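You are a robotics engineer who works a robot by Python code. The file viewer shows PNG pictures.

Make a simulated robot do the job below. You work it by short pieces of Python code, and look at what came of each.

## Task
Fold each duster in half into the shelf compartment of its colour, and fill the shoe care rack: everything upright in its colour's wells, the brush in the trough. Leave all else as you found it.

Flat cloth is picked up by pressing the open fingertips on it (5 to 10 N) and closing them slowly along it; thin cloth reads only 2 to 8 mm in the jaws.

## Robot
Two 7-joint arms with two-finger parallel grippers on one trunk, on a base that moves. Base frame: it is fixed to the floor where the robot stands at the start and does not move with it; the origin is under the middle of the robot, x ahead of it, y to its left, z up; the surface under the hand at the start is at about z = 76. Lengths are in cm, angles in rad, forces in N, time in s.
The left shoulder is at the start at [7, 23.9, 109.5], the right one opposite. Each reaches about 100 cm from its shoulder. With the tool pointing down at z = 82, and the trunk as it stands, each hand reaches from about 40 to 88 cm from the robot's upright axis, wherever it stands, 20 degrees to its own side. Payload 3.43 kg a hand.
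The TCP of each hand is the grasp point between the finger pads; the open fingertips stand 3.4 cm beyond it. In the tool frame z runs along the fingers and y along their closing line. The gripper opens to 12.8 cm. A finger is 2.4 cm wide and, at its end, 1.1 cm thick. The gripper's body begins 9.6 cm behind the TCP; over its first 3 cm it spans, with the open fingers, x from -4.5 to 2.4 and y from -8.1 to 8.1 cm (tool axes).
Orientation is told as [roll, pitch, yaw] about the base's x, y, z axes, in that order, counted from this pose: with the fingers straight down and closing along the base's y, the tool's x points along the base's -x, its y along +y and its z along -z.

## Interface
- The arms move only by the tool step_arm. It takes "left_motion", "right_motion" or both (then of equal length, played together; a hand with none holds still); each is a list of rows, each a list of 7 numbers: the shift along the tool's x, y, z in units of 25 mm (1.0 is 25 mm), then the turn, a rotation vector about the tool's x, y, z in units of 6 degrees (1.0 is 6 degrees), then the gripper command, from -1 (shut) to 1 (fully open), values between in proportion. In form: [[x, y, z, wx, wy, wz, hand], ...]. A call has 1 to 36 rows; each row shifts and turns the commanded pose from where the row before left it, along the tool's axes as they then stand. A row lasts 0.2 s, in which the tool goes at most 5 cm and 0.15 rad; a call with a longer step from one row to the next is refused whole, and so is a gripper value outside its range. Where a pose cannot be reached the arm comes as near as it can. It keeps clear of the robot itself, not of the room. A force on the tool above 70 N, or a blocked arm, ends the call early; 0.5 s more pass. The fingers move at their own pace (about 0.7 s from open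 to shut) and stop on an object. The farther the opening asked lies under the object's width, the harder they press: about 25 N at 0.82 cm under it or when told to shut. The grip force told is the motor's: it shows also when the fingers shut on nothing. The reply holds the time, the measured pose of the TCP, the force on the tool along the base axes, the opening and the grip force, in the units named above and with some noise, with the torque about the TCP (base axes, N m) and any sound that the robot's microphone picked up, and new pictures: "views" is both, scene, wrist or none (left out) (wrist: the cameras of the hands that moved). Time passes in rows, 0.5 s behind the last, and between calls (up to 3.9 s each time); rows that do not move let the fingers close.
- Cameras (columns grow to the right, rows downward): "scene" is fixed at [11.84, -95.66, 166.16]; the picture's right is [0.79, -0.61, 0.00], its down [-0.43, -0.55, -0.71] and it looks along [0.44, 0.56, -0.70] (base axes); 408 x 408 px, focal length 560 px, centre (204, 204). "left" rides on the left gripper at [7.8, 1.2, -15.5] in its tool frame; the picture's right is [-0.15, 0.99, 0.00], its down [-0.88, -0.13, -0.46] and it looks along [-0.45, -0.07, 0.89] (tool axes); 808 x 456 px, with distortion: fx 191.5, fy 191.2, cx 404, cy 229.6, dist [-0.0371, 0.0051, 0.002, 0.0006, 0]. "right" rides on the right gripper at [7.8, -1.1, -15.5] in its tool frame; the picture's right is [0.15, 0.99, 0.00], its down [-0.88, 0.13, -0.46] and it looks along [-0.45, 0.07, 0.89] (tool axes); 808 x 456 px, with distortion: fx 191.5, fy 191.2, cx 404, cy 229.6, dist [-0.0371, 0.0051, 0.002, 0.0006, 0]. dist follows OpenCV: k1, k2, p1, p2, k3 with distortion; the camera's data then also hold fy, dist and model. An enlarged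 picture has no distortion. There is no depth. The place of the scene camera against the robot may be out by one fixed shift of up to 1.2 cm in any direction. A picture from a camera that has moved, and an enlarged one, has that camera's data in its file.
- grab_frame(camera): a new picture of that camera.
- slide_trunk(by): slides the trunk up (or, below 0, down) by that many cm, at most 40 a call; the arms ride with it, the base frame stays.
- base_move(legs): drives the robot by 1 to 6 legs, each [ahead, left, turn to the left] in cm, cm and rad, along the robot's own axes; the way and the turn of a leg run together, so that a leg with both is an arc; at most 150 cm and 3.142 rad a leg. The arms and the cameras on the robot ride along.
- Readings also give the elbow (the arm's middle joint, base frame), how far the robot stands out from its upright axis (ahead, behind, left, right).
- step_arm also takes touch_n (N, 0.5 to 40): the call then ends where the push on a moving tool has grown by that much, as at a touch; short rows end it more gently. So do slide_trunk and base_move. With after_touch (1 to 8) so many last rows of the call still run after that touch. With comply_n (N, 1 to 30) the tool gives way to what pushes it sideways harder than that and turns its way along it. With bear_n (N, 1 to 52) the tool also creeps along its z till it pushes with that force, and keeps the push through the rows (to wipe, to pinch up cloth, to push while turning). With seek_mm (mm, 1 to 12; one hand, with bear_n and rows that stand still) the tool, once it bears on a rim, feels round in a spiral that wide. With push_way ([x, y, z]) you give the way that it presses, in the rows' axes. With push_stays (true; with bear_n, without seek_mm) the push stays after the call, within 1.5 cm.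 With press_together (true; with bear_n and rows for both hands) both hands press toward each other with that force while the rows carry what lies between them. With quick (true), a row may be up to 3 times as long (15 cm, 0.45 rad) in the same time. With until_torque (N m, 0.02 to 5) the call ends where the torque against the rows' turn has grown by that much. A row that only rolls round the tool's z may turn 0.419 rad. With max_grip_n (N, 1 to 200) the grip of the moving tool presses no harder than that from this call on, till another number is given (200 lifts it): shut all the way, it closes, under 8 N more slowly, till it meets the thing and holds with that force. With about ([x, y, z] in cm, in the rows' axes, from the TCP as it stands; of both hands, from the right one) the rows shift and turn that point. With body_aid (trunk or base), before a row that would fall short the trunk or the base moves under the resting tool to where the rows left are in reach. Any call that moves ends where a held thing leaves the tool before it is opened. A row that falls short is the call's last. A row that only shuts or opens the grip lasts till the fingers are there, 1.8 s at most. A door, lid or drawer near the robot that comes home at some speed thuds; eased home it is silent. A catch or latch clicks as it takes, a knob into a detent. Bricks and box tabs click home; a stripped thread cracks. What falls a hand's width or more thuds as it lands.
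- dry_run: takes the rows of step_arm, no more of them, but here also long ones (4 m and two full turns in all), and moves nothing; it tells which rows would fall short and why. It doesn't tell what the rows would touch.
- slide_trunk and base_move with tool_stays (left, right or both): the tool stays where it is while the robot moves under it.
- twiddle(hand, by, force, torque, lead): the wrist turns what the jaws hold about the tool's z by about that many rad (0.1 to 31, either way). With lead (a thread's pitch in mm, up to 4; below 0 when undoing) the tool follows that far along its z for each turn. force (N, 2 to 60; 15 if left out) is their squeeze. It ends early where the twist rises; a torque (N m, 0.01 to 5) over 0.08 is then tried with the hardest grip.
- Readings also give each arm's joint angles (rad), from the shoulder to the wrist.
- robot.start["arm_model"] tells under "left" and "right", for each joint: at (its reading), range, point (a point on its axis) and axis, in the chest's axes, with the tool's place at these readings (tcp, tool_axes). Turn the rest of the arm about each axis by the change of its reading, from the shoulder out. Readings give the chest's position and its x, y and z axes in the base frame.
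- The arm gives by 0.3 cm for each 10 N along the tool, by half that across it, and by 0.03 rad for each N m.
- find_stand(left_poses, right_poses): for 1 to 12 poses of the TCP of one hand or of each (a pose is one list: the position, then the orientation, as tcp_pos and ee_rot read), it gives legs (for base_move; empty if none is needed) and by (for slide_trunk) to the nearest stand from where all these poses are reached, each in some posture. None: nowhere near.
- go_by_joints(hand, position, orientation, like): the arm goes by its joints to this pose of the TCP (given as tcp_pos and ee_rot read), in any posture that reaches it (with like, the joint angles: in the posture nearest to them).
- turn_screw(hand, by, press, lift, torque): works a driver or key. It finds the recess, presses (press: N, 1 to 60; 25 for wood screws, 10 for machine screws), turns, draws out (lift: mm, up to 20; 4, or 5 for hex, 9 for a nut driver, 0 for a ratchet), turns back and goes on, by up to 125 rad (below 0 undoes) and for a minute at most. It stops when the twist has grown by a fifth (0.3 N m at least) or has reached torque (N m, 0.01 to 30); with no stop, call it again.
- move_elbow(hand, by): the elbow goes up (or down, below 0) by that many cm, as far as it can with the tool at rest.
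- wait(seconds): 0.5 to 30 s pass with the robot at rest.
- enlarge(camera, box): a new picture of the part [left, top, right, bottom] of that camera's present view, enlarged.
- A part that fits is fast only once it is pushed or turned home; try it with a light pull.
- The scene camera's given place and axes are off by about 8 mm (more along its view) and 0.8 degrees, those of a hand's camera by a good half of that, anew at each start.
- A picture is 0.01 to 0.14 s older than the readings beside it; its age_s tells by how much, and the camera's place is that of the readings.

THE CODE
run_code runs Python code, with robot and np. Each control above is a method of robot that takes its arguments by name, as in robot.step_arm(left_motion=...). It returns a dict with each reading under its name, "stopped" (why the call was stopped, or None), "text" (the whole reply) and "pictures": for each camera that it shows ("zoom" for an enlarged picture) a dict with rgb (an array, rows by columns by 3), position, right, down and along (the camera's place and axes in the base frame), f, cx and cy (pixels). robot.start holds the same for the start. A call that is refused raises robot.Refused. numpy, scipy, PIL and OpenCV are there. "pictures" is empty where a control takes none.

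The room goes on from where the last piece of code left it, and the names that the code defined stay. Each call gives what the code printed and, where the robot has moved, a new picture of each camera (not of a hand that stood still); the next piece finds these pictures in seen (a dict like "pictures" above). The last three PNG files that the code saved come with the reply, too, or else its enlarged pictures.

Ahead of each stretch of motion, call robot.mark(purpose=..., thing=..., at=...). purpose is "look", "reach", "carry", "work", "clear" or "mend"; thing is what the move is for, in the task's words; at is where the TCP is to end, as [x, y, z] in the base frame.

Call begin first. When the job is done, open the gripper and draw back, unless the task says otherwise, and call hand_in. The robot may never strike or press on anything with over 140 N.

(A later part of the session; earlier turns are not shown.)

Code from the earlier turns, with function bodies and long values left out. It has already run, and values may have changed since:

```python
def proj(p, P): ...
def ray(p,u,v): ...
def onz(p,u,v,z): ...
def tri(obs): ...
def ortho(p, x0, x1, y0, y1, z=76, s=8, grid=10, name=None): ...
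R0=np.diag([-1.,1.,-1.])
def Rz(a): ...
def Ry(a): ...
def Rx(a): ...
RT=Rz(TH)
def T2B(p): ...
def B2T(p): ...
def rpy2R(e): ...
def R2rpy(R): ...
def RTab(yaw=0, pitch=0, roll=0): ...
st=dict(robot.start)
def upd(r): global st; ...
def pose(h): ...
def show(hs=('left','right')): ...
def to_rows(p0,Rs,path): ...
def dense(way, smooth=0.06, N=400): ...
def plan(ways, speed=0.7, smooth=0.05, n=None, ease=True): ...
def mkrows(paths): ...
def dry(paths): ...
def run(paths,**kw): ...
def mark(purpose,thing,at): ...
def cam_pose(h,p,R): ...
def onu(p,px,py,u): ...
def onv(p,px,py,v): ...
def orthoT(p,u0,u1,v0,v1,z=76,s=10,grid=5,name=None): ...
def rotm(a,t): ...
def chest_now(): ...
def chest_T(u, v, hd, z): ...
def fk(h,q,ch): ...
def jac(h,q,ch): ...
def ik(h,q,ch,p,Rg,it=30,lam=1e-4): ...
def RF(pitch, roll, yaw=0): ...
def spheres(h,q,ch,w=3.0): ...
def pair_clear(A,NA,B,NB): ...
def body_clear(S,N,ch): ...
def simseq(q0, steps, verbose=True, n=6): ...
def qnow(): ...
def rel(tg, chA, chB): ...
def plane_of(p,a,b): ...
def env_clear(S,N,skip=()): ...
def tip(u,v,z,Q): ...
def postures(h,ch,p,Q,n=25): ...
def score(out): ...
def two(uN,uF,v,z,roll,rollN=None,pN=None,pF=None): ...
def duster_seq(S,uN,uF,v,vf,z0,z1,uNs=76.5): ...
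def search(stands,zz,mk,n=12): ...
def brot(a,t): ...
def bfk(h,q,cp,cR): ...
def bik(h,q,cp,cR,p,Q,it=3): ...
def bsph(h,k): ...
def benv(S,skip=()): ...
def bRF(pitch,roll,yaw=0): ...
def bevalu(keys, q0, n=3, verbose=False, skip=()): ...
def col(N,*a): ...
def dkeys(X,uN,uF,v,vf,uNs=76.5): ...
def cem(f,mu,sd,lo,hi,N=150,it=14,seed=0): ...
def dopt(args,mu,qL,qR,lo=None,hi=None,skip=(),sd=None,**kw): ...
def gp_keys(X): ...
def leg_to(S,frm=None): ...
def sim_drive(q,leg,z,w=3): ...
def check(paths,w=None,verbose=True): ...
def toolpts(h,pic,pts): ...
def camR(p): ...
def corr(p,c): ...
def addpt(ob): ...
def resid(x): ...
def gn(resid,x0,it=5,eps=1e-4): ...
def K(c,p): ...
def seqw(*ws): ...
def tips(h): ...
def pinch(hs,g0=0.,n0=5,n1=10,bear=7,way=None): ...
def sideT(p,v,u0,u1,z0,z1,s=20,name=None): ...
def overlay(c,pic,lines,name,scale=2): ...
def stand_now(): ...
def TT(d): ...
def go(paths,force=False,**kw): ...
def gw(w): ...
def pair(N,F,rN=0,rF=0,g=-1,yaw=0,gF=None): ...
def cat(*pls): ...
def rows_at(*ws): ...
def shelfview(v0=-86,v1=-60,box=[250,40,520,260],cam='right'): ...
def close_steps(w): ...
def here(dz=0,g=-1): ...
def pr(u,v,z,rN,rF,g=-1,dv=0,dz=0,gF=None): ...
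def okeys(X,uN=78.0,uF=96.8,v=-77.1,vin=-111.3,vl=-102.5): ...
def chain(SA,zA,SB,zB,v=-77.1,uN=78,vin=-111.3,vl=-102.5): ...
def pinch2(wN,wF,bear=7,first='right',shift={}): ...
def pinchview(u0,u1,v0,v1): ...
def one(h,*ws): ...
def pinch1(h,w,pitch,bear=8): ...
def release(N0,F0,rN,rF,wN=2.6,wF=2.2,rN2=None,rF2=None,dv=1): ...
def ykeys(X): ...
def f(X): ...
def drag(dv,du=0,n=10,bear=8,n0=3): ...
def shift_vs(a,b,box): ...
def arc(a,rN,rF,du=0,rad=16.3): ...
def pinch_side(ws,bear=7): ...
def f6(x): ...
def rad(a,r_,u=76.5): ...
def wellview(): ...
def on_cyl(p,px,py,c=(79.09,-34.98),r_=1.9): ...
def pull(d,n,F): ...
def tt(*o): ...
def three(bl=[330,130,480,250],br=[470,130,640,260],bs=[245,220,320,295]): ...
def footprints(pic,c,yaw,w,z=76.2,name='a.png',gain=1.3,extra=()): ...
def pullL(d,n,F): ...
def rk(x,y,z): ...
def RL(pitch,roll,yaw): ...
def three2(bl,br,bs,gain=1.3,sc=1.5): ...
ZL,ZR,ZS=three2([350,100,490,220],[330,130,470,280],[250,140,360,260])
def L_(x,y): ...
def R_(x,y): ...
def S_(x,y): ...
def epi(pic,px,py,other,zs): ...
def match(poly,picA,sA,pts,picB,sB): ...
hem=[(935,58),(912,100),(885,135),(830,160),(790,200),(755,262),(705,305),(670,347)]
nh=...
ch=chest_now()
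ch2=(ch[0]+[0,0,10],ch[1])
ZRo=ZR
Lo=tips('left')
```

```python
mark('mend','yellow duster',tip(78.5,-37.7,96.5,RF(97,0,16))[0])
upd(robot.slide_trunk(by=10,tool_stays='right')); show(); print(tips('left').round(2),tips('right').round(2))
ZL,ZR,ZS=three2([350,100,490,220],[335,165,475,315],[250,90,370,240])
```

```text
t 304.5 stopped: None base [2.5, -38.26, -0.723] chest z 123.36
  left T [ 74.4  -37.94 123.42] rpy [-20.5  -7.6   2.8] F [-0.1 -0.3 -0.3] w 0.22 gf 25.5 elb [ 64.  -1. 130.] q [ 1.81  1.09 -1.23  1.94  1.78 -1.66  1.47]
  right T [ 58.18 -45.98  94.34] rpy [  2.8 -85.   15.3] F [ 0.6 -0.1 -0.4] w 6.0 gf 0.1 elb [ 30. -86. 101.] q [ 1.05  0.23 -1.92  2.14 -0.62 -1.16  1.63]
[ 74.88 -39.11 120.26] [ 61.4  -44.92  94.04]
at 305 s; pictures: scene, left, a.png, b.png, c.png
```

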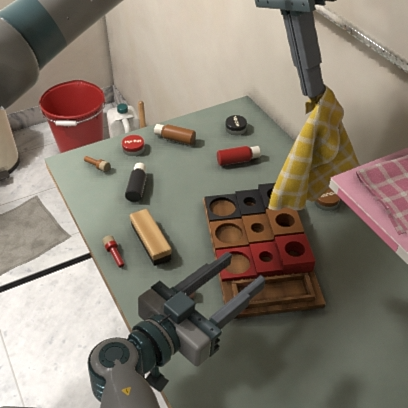

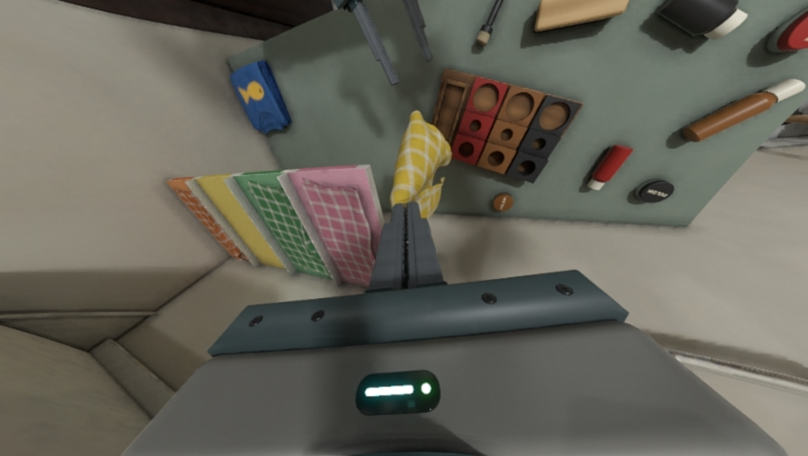

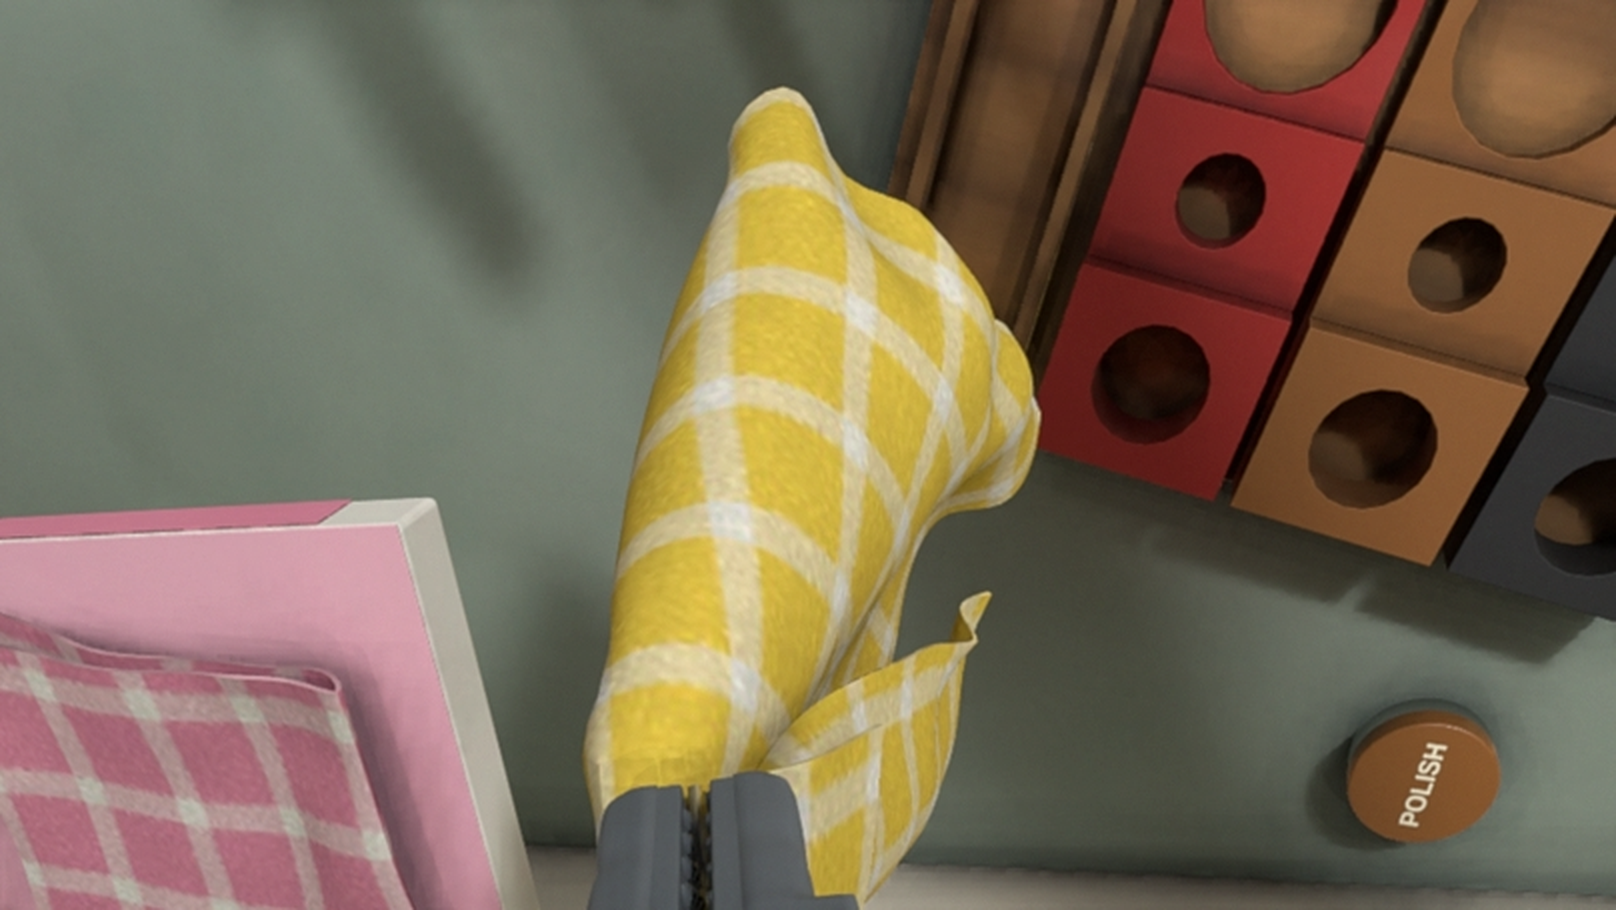

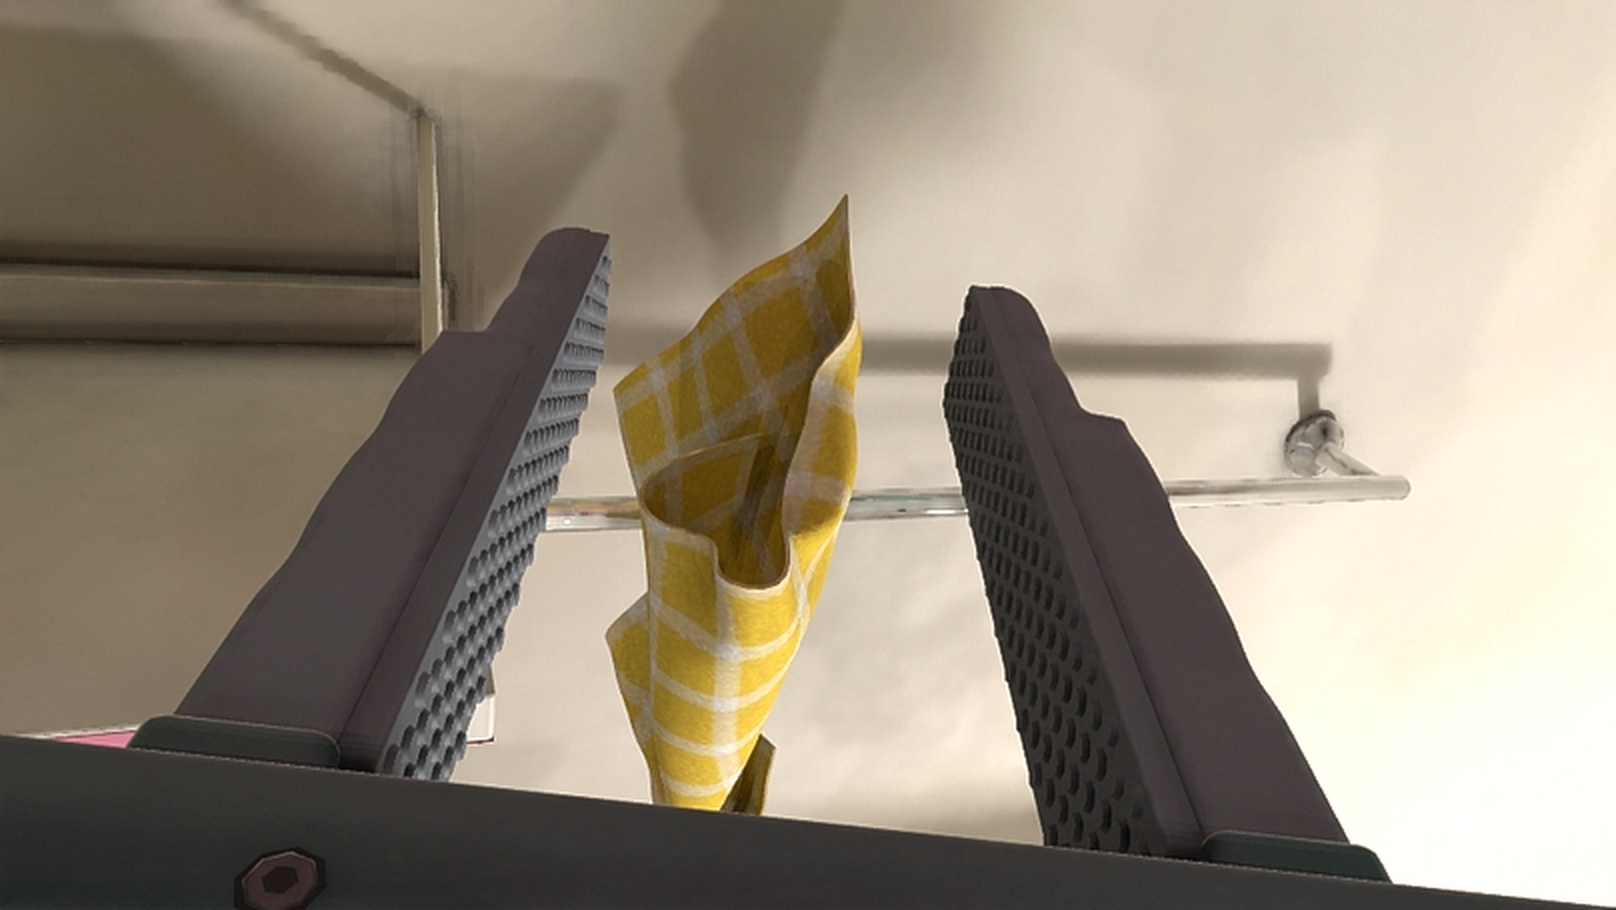

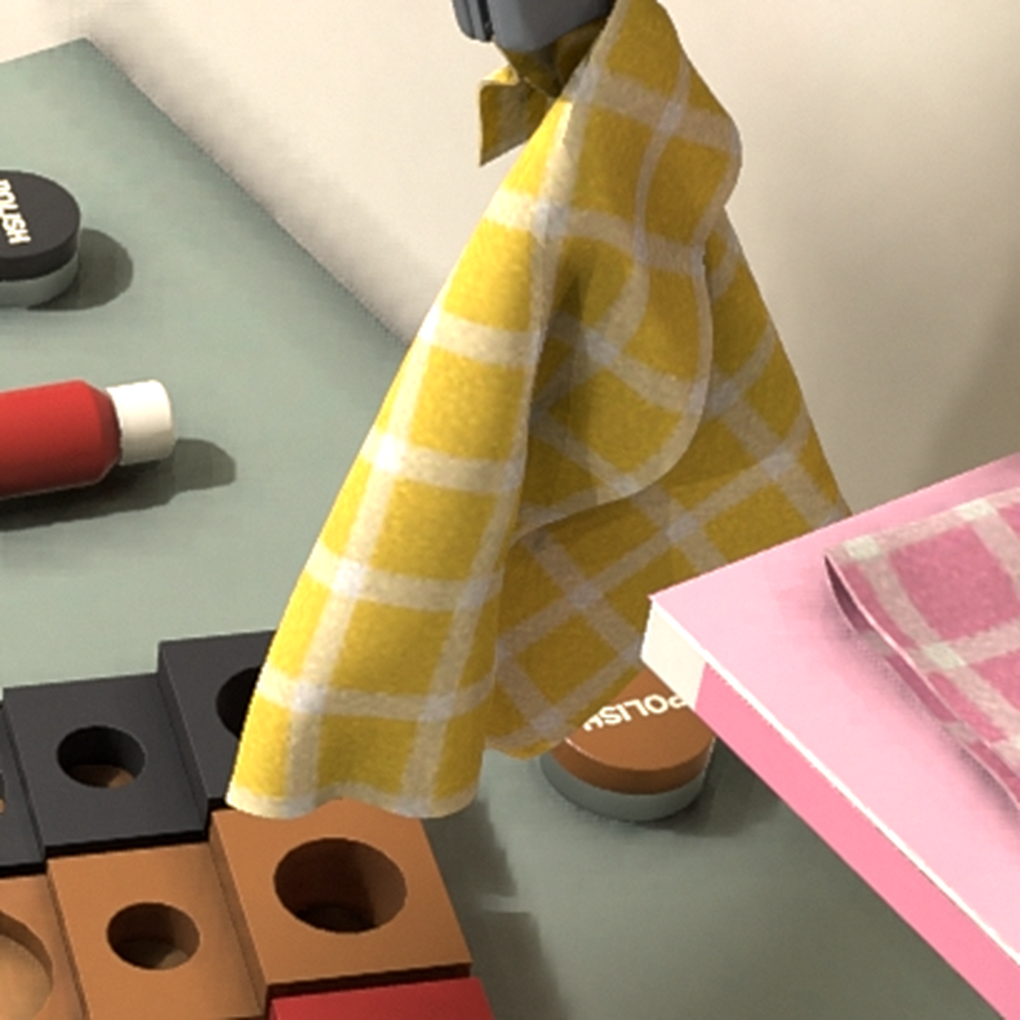

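```python
dl=T2B(tips('left')-Lo); ZRs=dict(ZRo); ZRs['position']=np.array(ZRo['position'])+dl
def O_(x,y): return (ZRs,x/2-.25,y/2-.25)
for nm,a,b in(('tip',(935,58),(847,195)),('X near tip',(882,152),(803,268)),('near hem bend',(946,190),(855,322)),('near hem 2',(908,238),(818,368)),('far fold',(670,347),(613,388)),('front',(850,430),(752,590)),('hem pt',(830,160),(760,266)),('X2',(803,215),(730,310))):
    print(nm,tt(O_(*a),R_(*b)))
print('scene lowest',tt(R_(847,195),S_(527,760)))
```

```text
tip (array([ 75.78, -38.17,  94.97]), array([0.04, 0.04]))
X near tip (array([ 76.47, -39.  ,  97.56]), array([0.01, 0.01]))
near hem bend (array([ 73.44, -38.23,  98.24]), array([0.05, 0.05]))
near hem 2 (array([ 72.95, -39.34,  99.55]), array([0.08, 0.08]))
far fold (array([ 84.08, -43.02, 105.01]), array([0.07, 0.07]))
front (array([ 67.25, -42.48, 103.41]), array([0.15, 0.15]))
hem pt (array([ 77.94, -39.98,  98.  ]), array([0.04, 0.04]))
X2 (array([ 78.19, -40.62,  99.64]), array([0.06, 0.06]))
scene lowest (array([ 79.24, -37.5 ,  95.44]), array([0.73, 0.73]))
at 305 s; pictures: none, as the robot has not moved
```

```python
Qg=RF(95,0,3)
mark('mend','yellow duster',tip(77.9,-38.7,96.5,Qg)[0])
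go(plan(one('right',(*tip(69,-39.8,95.3,RF(92,0,7)),gw(6)),(*tip(74,-38.9,96.1,Qg),gw(5.5)),(*tip(77.9,-38.7,96.5,Qg),gw(5))),speed=.45))
ZL,ZR,ZS=three2([350,100,490,220],[320,130,480,290],[250,130,370,250])
```

```text
rows 11 env (4.4, 'cam-rack', 'right', 10) pair (26.6, 'finger/body', 10) lim 0.24 err 0.0001 {'r': [37.0, -71.0, 100.0]}
t 307.1 stopped: None base [2.5, -38.26, -0.723] chest z 123.59
  right T [ 74.5  -39.05  96.29] rpy [-177.7  -85.  -179.1] F [ 0.9 -0.1  0.6] w 5.0 gf 0.0 elb [ 37. -71. 100.] q [ 0.98 -0.16 -1.78  1.53 -0.72 -1.2   1.72]
  tips {'r': [77.88, -38.86, 96.59]}
at 307 s; pictures: scene, right, a.png, b.png, c.png
```

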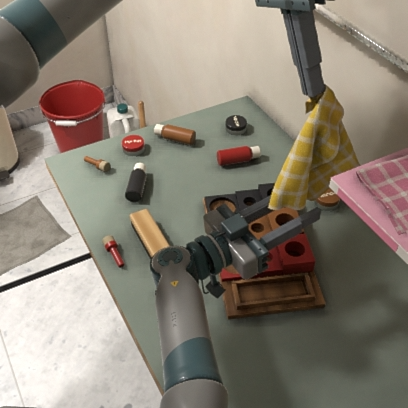

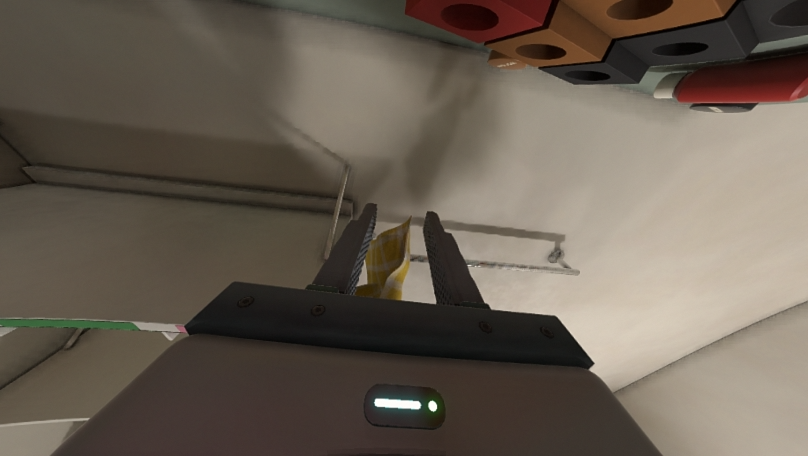

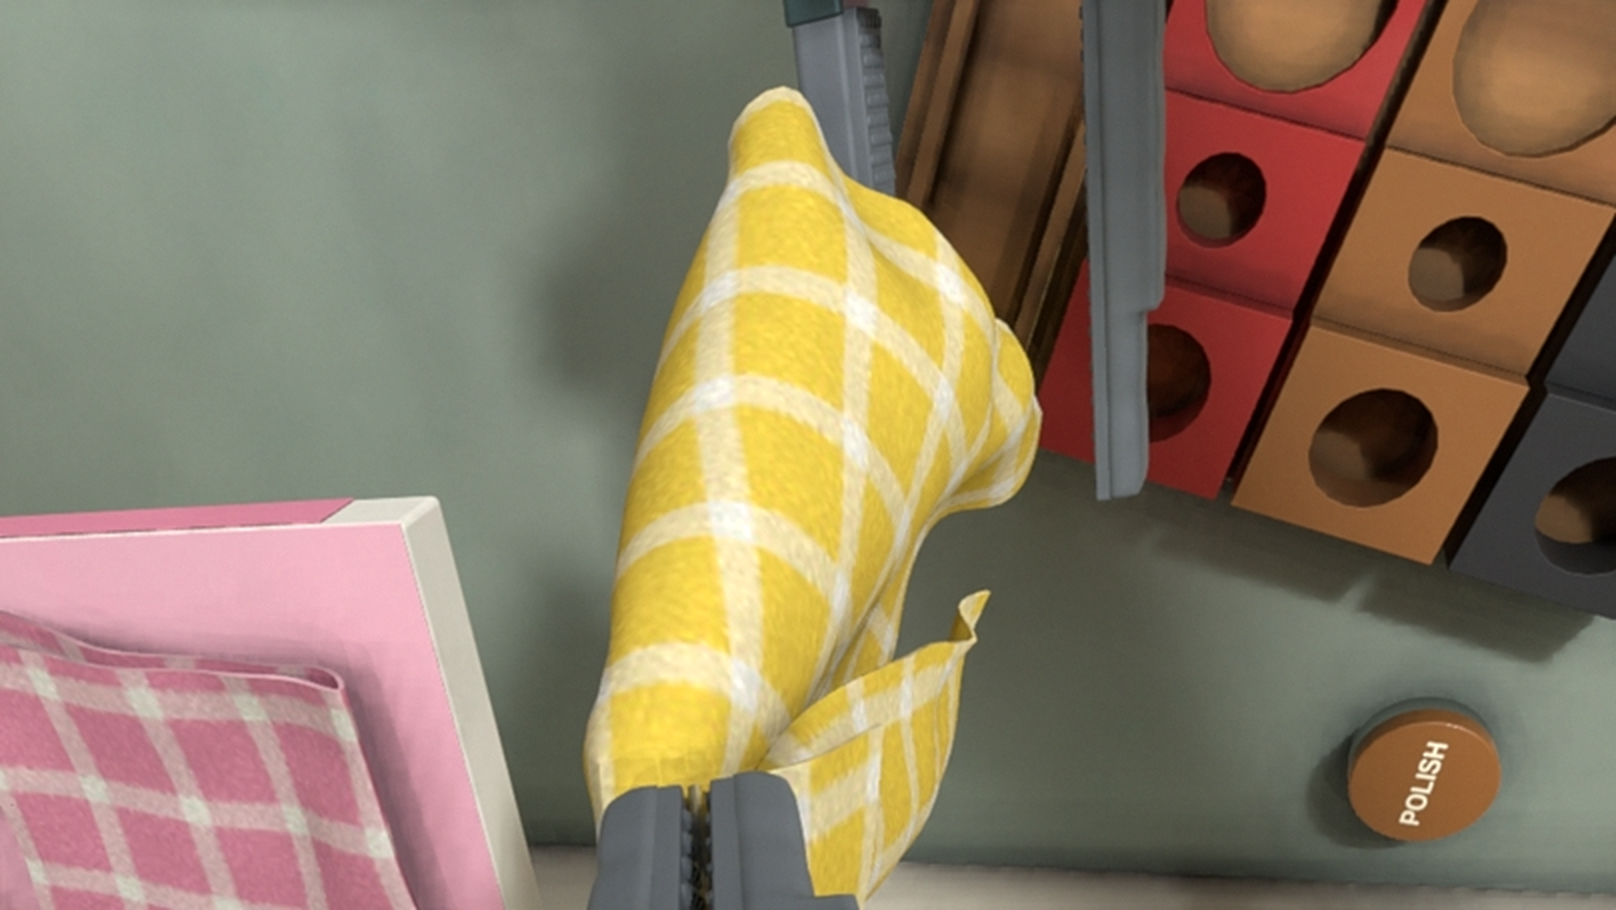

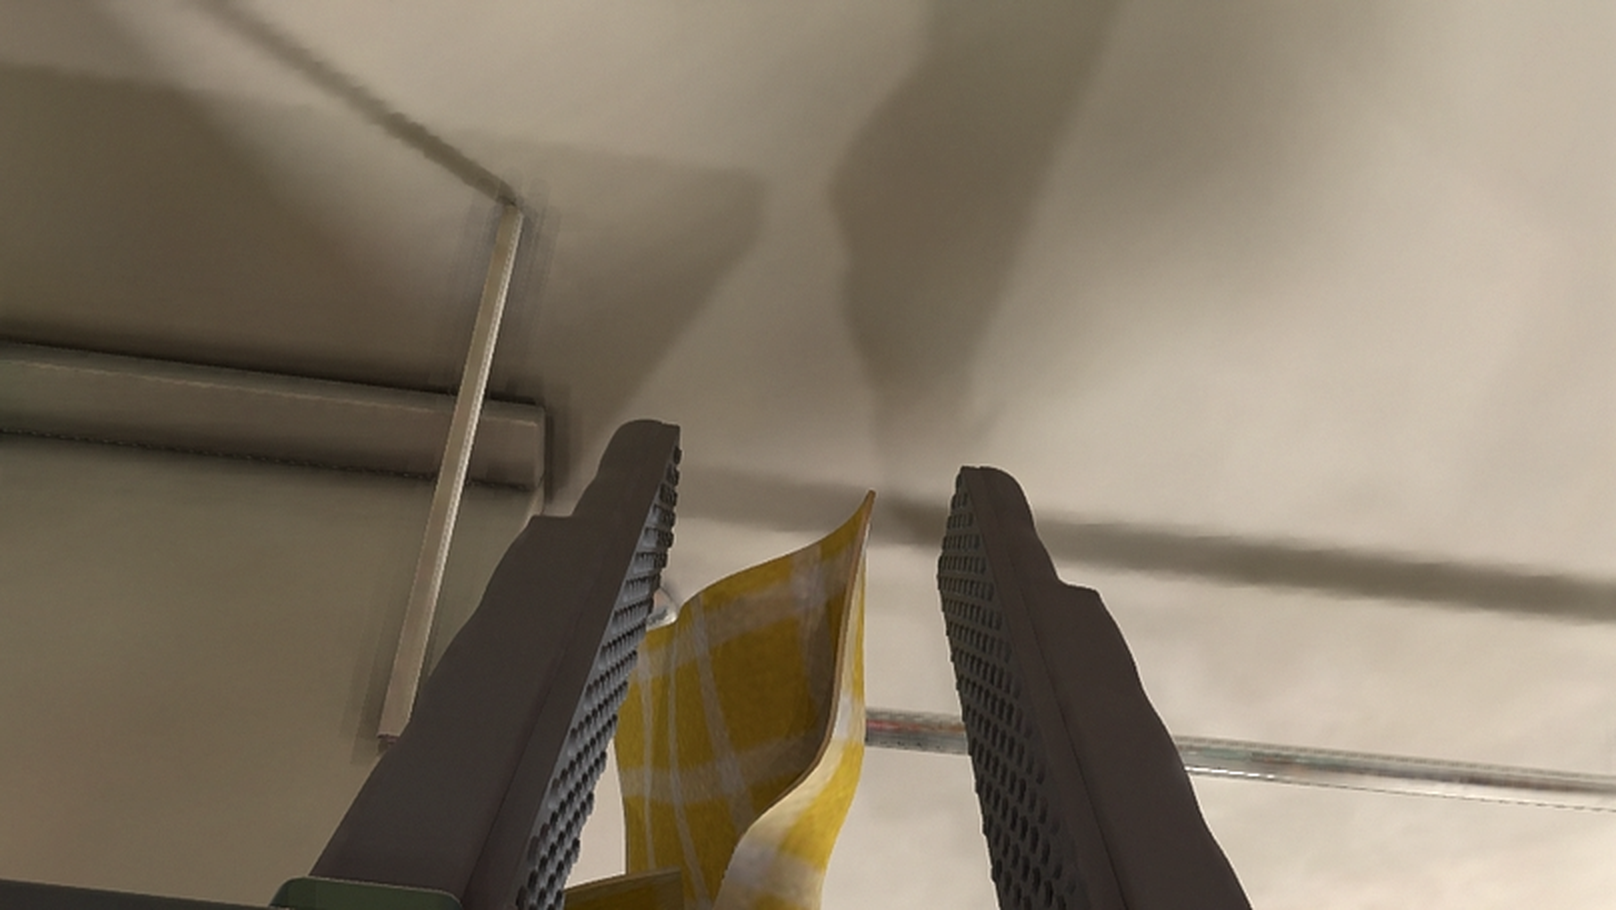

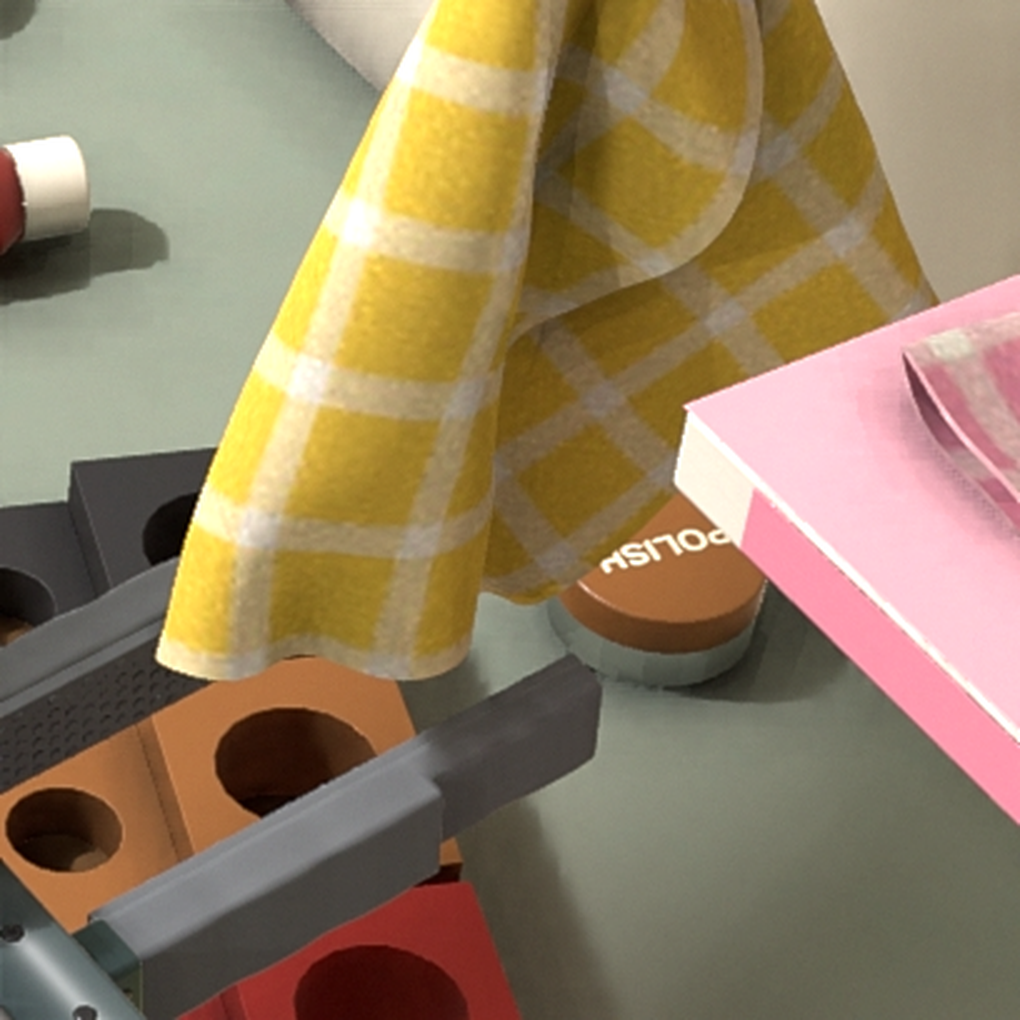

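```python
print(tt(O_(935,58),R_(872,490)))
p0_,Q0_=pose('right'); go({'right':[(p0_,Q0_,gw(x)) for x in(3.5,2,.8)]+[(p0_,Q0_,-1)]*3})
def RO(pitch,psi,own): return RT@Rz(np.radians(psi))@Ry(np.radians(-pitch))@Rz(np.radians(own))@R0
ch=chest_now()
q,_=simseq(qnow(),[('s',ch,None),
  ('m1',ch,{'right':tip(68,-44,103,RO(78,15,-25)),'left':tip(72,-46,121,RL(15,28,-20))}),
  ('rel',ch,{'right':tip(60,-50,111,RO(62,35,-65)),'left':tip(68,-57,121,RL(20,38,-45))}),
  ('away',ch,{'left':tip(72,-40,112,RO(50,-80,0)),'right':tip(60,-53,113,RO(58,48,-78))}),
  ('pre2',ch,{'left':tip(66,-36,93,RO(72,-100,0))}),
  ('g2',ch,{'left':tip(64,-46,91,RO(72,-100,0))}),
  ('c1',ch,{'left':tip(70,-60,98,RO(68,-85,-35)),'right':tip(52,-66,107,RO(58,40,-78))}),
  ('curt',ch,{'left':tip(69,-78,101,RO(65,-80,-65)),'right':tip(47.5,-78,101,RO(58,35,-75))}),
  ('lay',ch,{'left':tip(69,-55,80,RO(55,-80,-65)),'right':tip(47.5,-55,80,RO(52,35,-70))}),
  ],verbose=2,n=8)
```

```text
(array([ 75.77, -38.13,  94.97]), array([0., 0.]))
rows 6 env (4.5, 'cam-rack', 'right', 0) pair (26.6, 'finger/body', 0) lim 0.25 err 0.0000 {'r': [37.0, -71.0, 100.0]}
t 309.3 stopped: None base [2.5, -38.26, -0.723] chest z 123.59
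  right T [ 74.55 -39.    96.34] rpy [-174.2  -84.9  177.4] F [ 0.3  0.7 -0.2] w 0.21 gf 14.9 elb [ 37. -71. 100.] q [ 0.98 -0.16 -1.78  1.53 -0.73 -1.2   1.72]
  tips {'r': [77.94, -38.81, 96.64]}
s        env (4.6, 'r:cam-rack') pair (26.2, 'finger/body') body 9 lim 0.24 err 0.000
      l [ 1.81  1.09 -1.24  1.94  1.78 -1.66  1.48] elb [ 65.  -0. 130.]
      r [ 0.98 -0.16 -1.78  1.53 -0.73 -1.2   1.72] elb [ 37. -71. 100.]
m1       env (6.8, 'r:cam-rack') pair (19.7, 'finger/finger') body 10 lim 0.28 err 0.000
      l [ 1.79  1.02 -1.22  2.09  1.63 -1.52  1.38] elb [ 67.  -3. 130.]
      r [ 1.08  0.14 -1.56  2.13 -0.14 -1.2   1.7 ] elb [ 34. -83. 103.]
rel      env (8.8, 'l:wrist-upper') pair (8.3, 'body/body') body 15 lim 0.20 err 0.000
      l [ 1.76  0.82 -1.25  2.2   1.36 -1.41  1.29] elb [ 69. -11. 130.]
      r [ 1.25  0.4  -1.22  2.32  0.8  -1.08  1.88] elb [ 29. -93. 112.]
away     env (10.5, 'l:wrist-upper') pair (7.6, 'body/body') body 19 lim 0.21 err 0.000
      l [ 1.44  1.45 -1.24  2.21  1.76 -0.87 -0.11] elb [ 57.  11. 123.]
      r [ 1.34  0.49 -1.18  2.15  1.31 -0.93  1.64] elb [ 27. -96. 116.]
pre2     env (6.9, 'l:cam-rack') pair (21.6, 'finger/finger') body 20 lim 0.00 err 0.000
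      l [ 0.16  1.44 -0.68  1.94  2.84 -0.66 -1.87] elb [ 53.  14. 116.]
      r [ 1.34  0.49 -1.18  2.15  1.31 -0.93  1.64] elb [ 27. -96. 116.]
g2       env (4.9, 'l:cam-rack') pair (26.4, 'finger/finger') body 20 lim 0.08 err 0.000
      l [ 0.42  1.23 -0.89  2.    2.45 -0.48 -1.5 ] elb [ 56.   9. 109.]
      r [ 1.34  0.49 -1.18  2.15  1.31 -0.93  1.64] elb [ 27. -96. 116.]
c1       env (0.7, 'l:body-shelf') pair (24.2, 'finger/finger') body 21 lim 0.18 err 0.000
      l [ 0.99  1.02 -1.27  2.07  1.03 -0.35 -0.41] elb [ 64.  -2. 110.]
      r [ 1.17  0.9  -1.15  2.33  1.32 -0.8   1.52] elb [  10. -102.  114.]
curt     env (-2.6, 'l:body-shelf') pair (21.3, 'body/finger') body 21 lim 0.19 err 0.000
      l [ 1.16  0.58 -1.31  1.87  0.69 -0.67 -0.52] elb [ 68. -20. 109.]
      r [ 1.01  1.19 -1.16  2.23  1.59 -0.6   1.02] elb [  -3. -103.  115.]
lay      env (-0.5, 'l:body-rack') pair (20.4, 'body/finger') body 12 lim 0.17 err 0.000
      l [ 0.85  1.   -1.45  1.96  0.6  -0.36 -0.65] elb [ 62.  -1. 107.]
      r [ 0.56  0.67 -1.31  2.28  0.42 -0.85  1.59] elb [  7. -92.  94.]
at 309 s; pictures: scene, right
```

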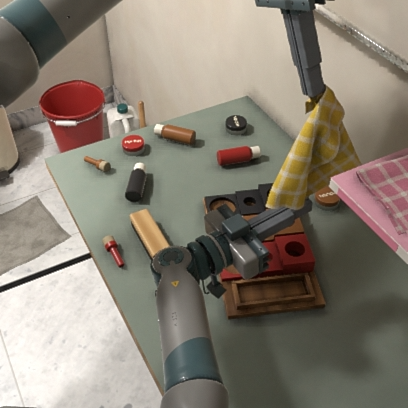

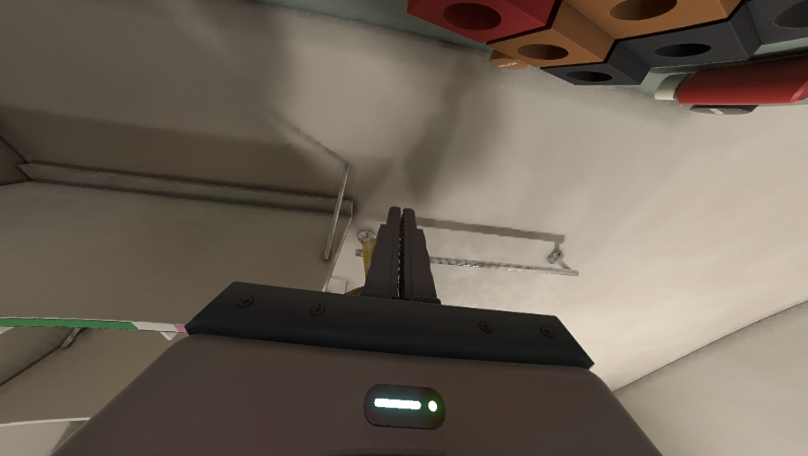

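```python
mark('mend','yellow duster',tip(58,-48,114,RO(58,45,-75))[0])
W=[{'right':(*tip(66,-41,103,RO(80,14,-22)),-1),'left':(*tip(67,-41.5,121,RL(12,26,-15)),-1)},
   {'right':(*tip(57,-44,112,RO(64,32,-62)),-1),'left':(*tip(63,-51,120,RL(15,38,-42)),-1)}]
pl=plan(seqw(*W),speed=.7); check(pl)
print([round(np.linalg.norm(a[0]+3.4*a[1][:,2]-b[0]-3.4*b[1][:,2]),1) for a,b in zip(pl['left'],pl['right'])])
```

```text
rows 14 env (5.6, 'cam-rack', 'right', 0) pair (7.8, 'body/body', 13) lim 0.08 err 0.0001 {'r': [34.0, -86.0, 106.0], 'l': [67.0, -5.0, 129.0]}
[np.float64(23.6), np.float64(22.7), np.float64(21.5), np.float64(20.3), np.float64(19.1), np.float64(17.9), np.float64(16.7), np.float64(15.5), np.float64(14.5), np.float64(13.6), np.float64(12.9), np.float64(12.4), np.float64(12.2), np.float64(12.2)]
at 309 s; pictures: none, as the robot has not moved
```

```python
W=[{'right':(*tip(64,-39,102.5,RO(80,14,-22)),-1),'left':(*tip(64.5,-45,122,RL(12,28,-15)),-1)},
   {'right':(*tip(57,-44,113,RO(64,32,-62)),-1),'left':(*tip(62,-60,120,RL(15,42,-42)),-1)}]
pl=plan(seqw(*W),speed=.65)
o={'right':W[-1]['right'],'left':(*W[-1]['left'][:2],gw(4))}
go(cat(pl,rows_at(o,o,o)))
print(st['left_grip_width'])
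```

```text
rows 18 env (5.6, 'cam-rack', 'right', 0) pair (2.5, 'cam/body', 14) lim 0.08 err 0.0002 {'r': [34.0, -85.0, 106.0], 'l': [70.0, -14.0, 130.0]}
t 313.3 stopped: None base [2.5, -38.25, -0.723] chest z 123.71
  right T [ 54.54 -45.72 114.4 ] rpy [ 61.2 -24.9 -45.1] F [-0.2  0.2 -0.7] w 0.21 gf 15.6 elb [ 34. -85. 105.] q [ 1.1   0.14 -1.08  2.43  0.63 -1.46  1.88]
  left T [ 61.08 -57.77 122.41] rpy [-27.1 -36.2 -27.4] F [0.5 0.3 0.3] w 4.02 gf 0.2 elb [ 69. -14. 130.] q [ 1.74  0.77 -1.24  2.3   1.35 -1.35  1.49]
  tips {'r': [57.13, -44.11, 112.91], 'l': [61.95, -59.97, 119.97]}
4.02
at 314 s; pictures: scene, right, left
```

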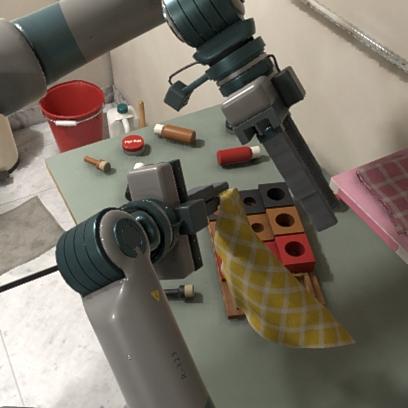

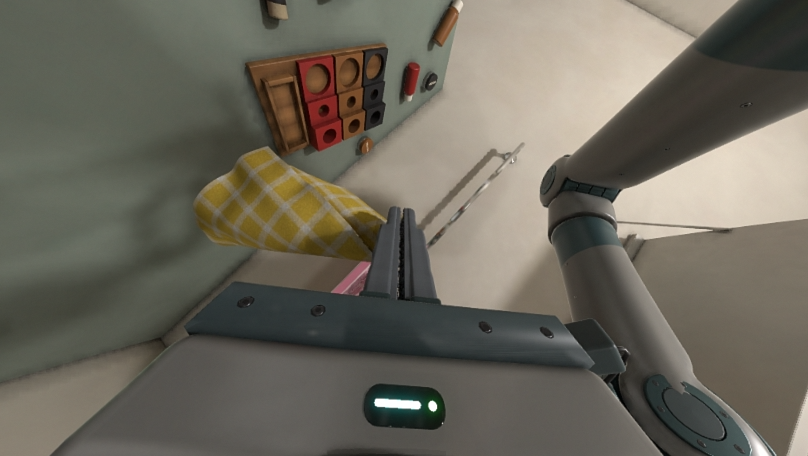

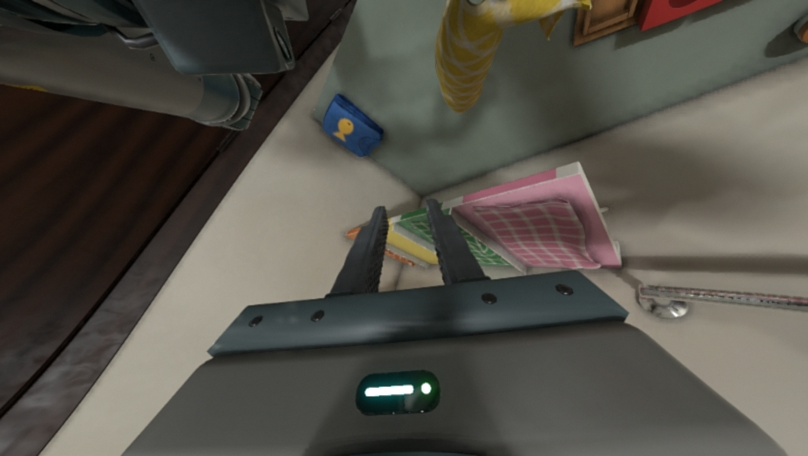

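```python
mark('mend','yellow duster',tip(66,-40,93,RO(68,-105,0))[0])
W=[{'right':(*tip(57,-44.5,113,RO(63,34,-64)),-1),'left':(*tip(69,-47,121,RO(42,-80,8)),gw(4.5))},
   {'right':(*tip(58,-50,114,RO(60,42,-72)),-1),'left':(*tip(72,-36,111,RO(52,-95,0)),gw(5))},
   {'right':(*tip(59,-55,114,RO(58,48,-78)),-1),'left':(*tip(68,-34,98,RO(64,-105,0)),gw(6))}]
go(plan(seqw(*W),speed=.7))
upd(robot.wait(seconds=1.5))
ZL,ZR,ZS=three2([260,60,560,330],[130,90,440,330],[190,170,400,380])
```

```text
rows 17 env (11.5, 'wrist-upper', 'left', 2) pair (3.5, 'cam/body', 0) lim 0.09 err 0.0001 {'r': [27.0, -94.0, 109.0], 'l': [54.0, 14.0, 121.0]}
t 318.8 stopped: None base [2.5, -38.25, -0.723] chest z 123.58
  right T [ 56.86 -57.07 115.84] rpy [ 57.7 -10.  -35.6] F [ 0.1  0.4 -0.2] w 0.21 gf 15.1 elb [ 27. -94. 108.] q [ 1.12  0.41 -0.85  2.17  1.31 -1.23  1.53]
  left T [ 68.58 -30.88  99.61] rpy [ 1.000e-01 -6.390e+01 -1.047e+02] F [-0.5 -0.1 -0.1] w 5.93 gf 0.2 elb [ 53.  14. 122.] q [ 0.94  1.54 -1.31  1.94  2.67 -0.8  -1.61]
  tips {'r': [58.79, -54.92, 114.05], 'l': [67.82, -33.84, 98.12]}
at 322 s; pictures: scene, right, left, a.png, b.png, c.png
```

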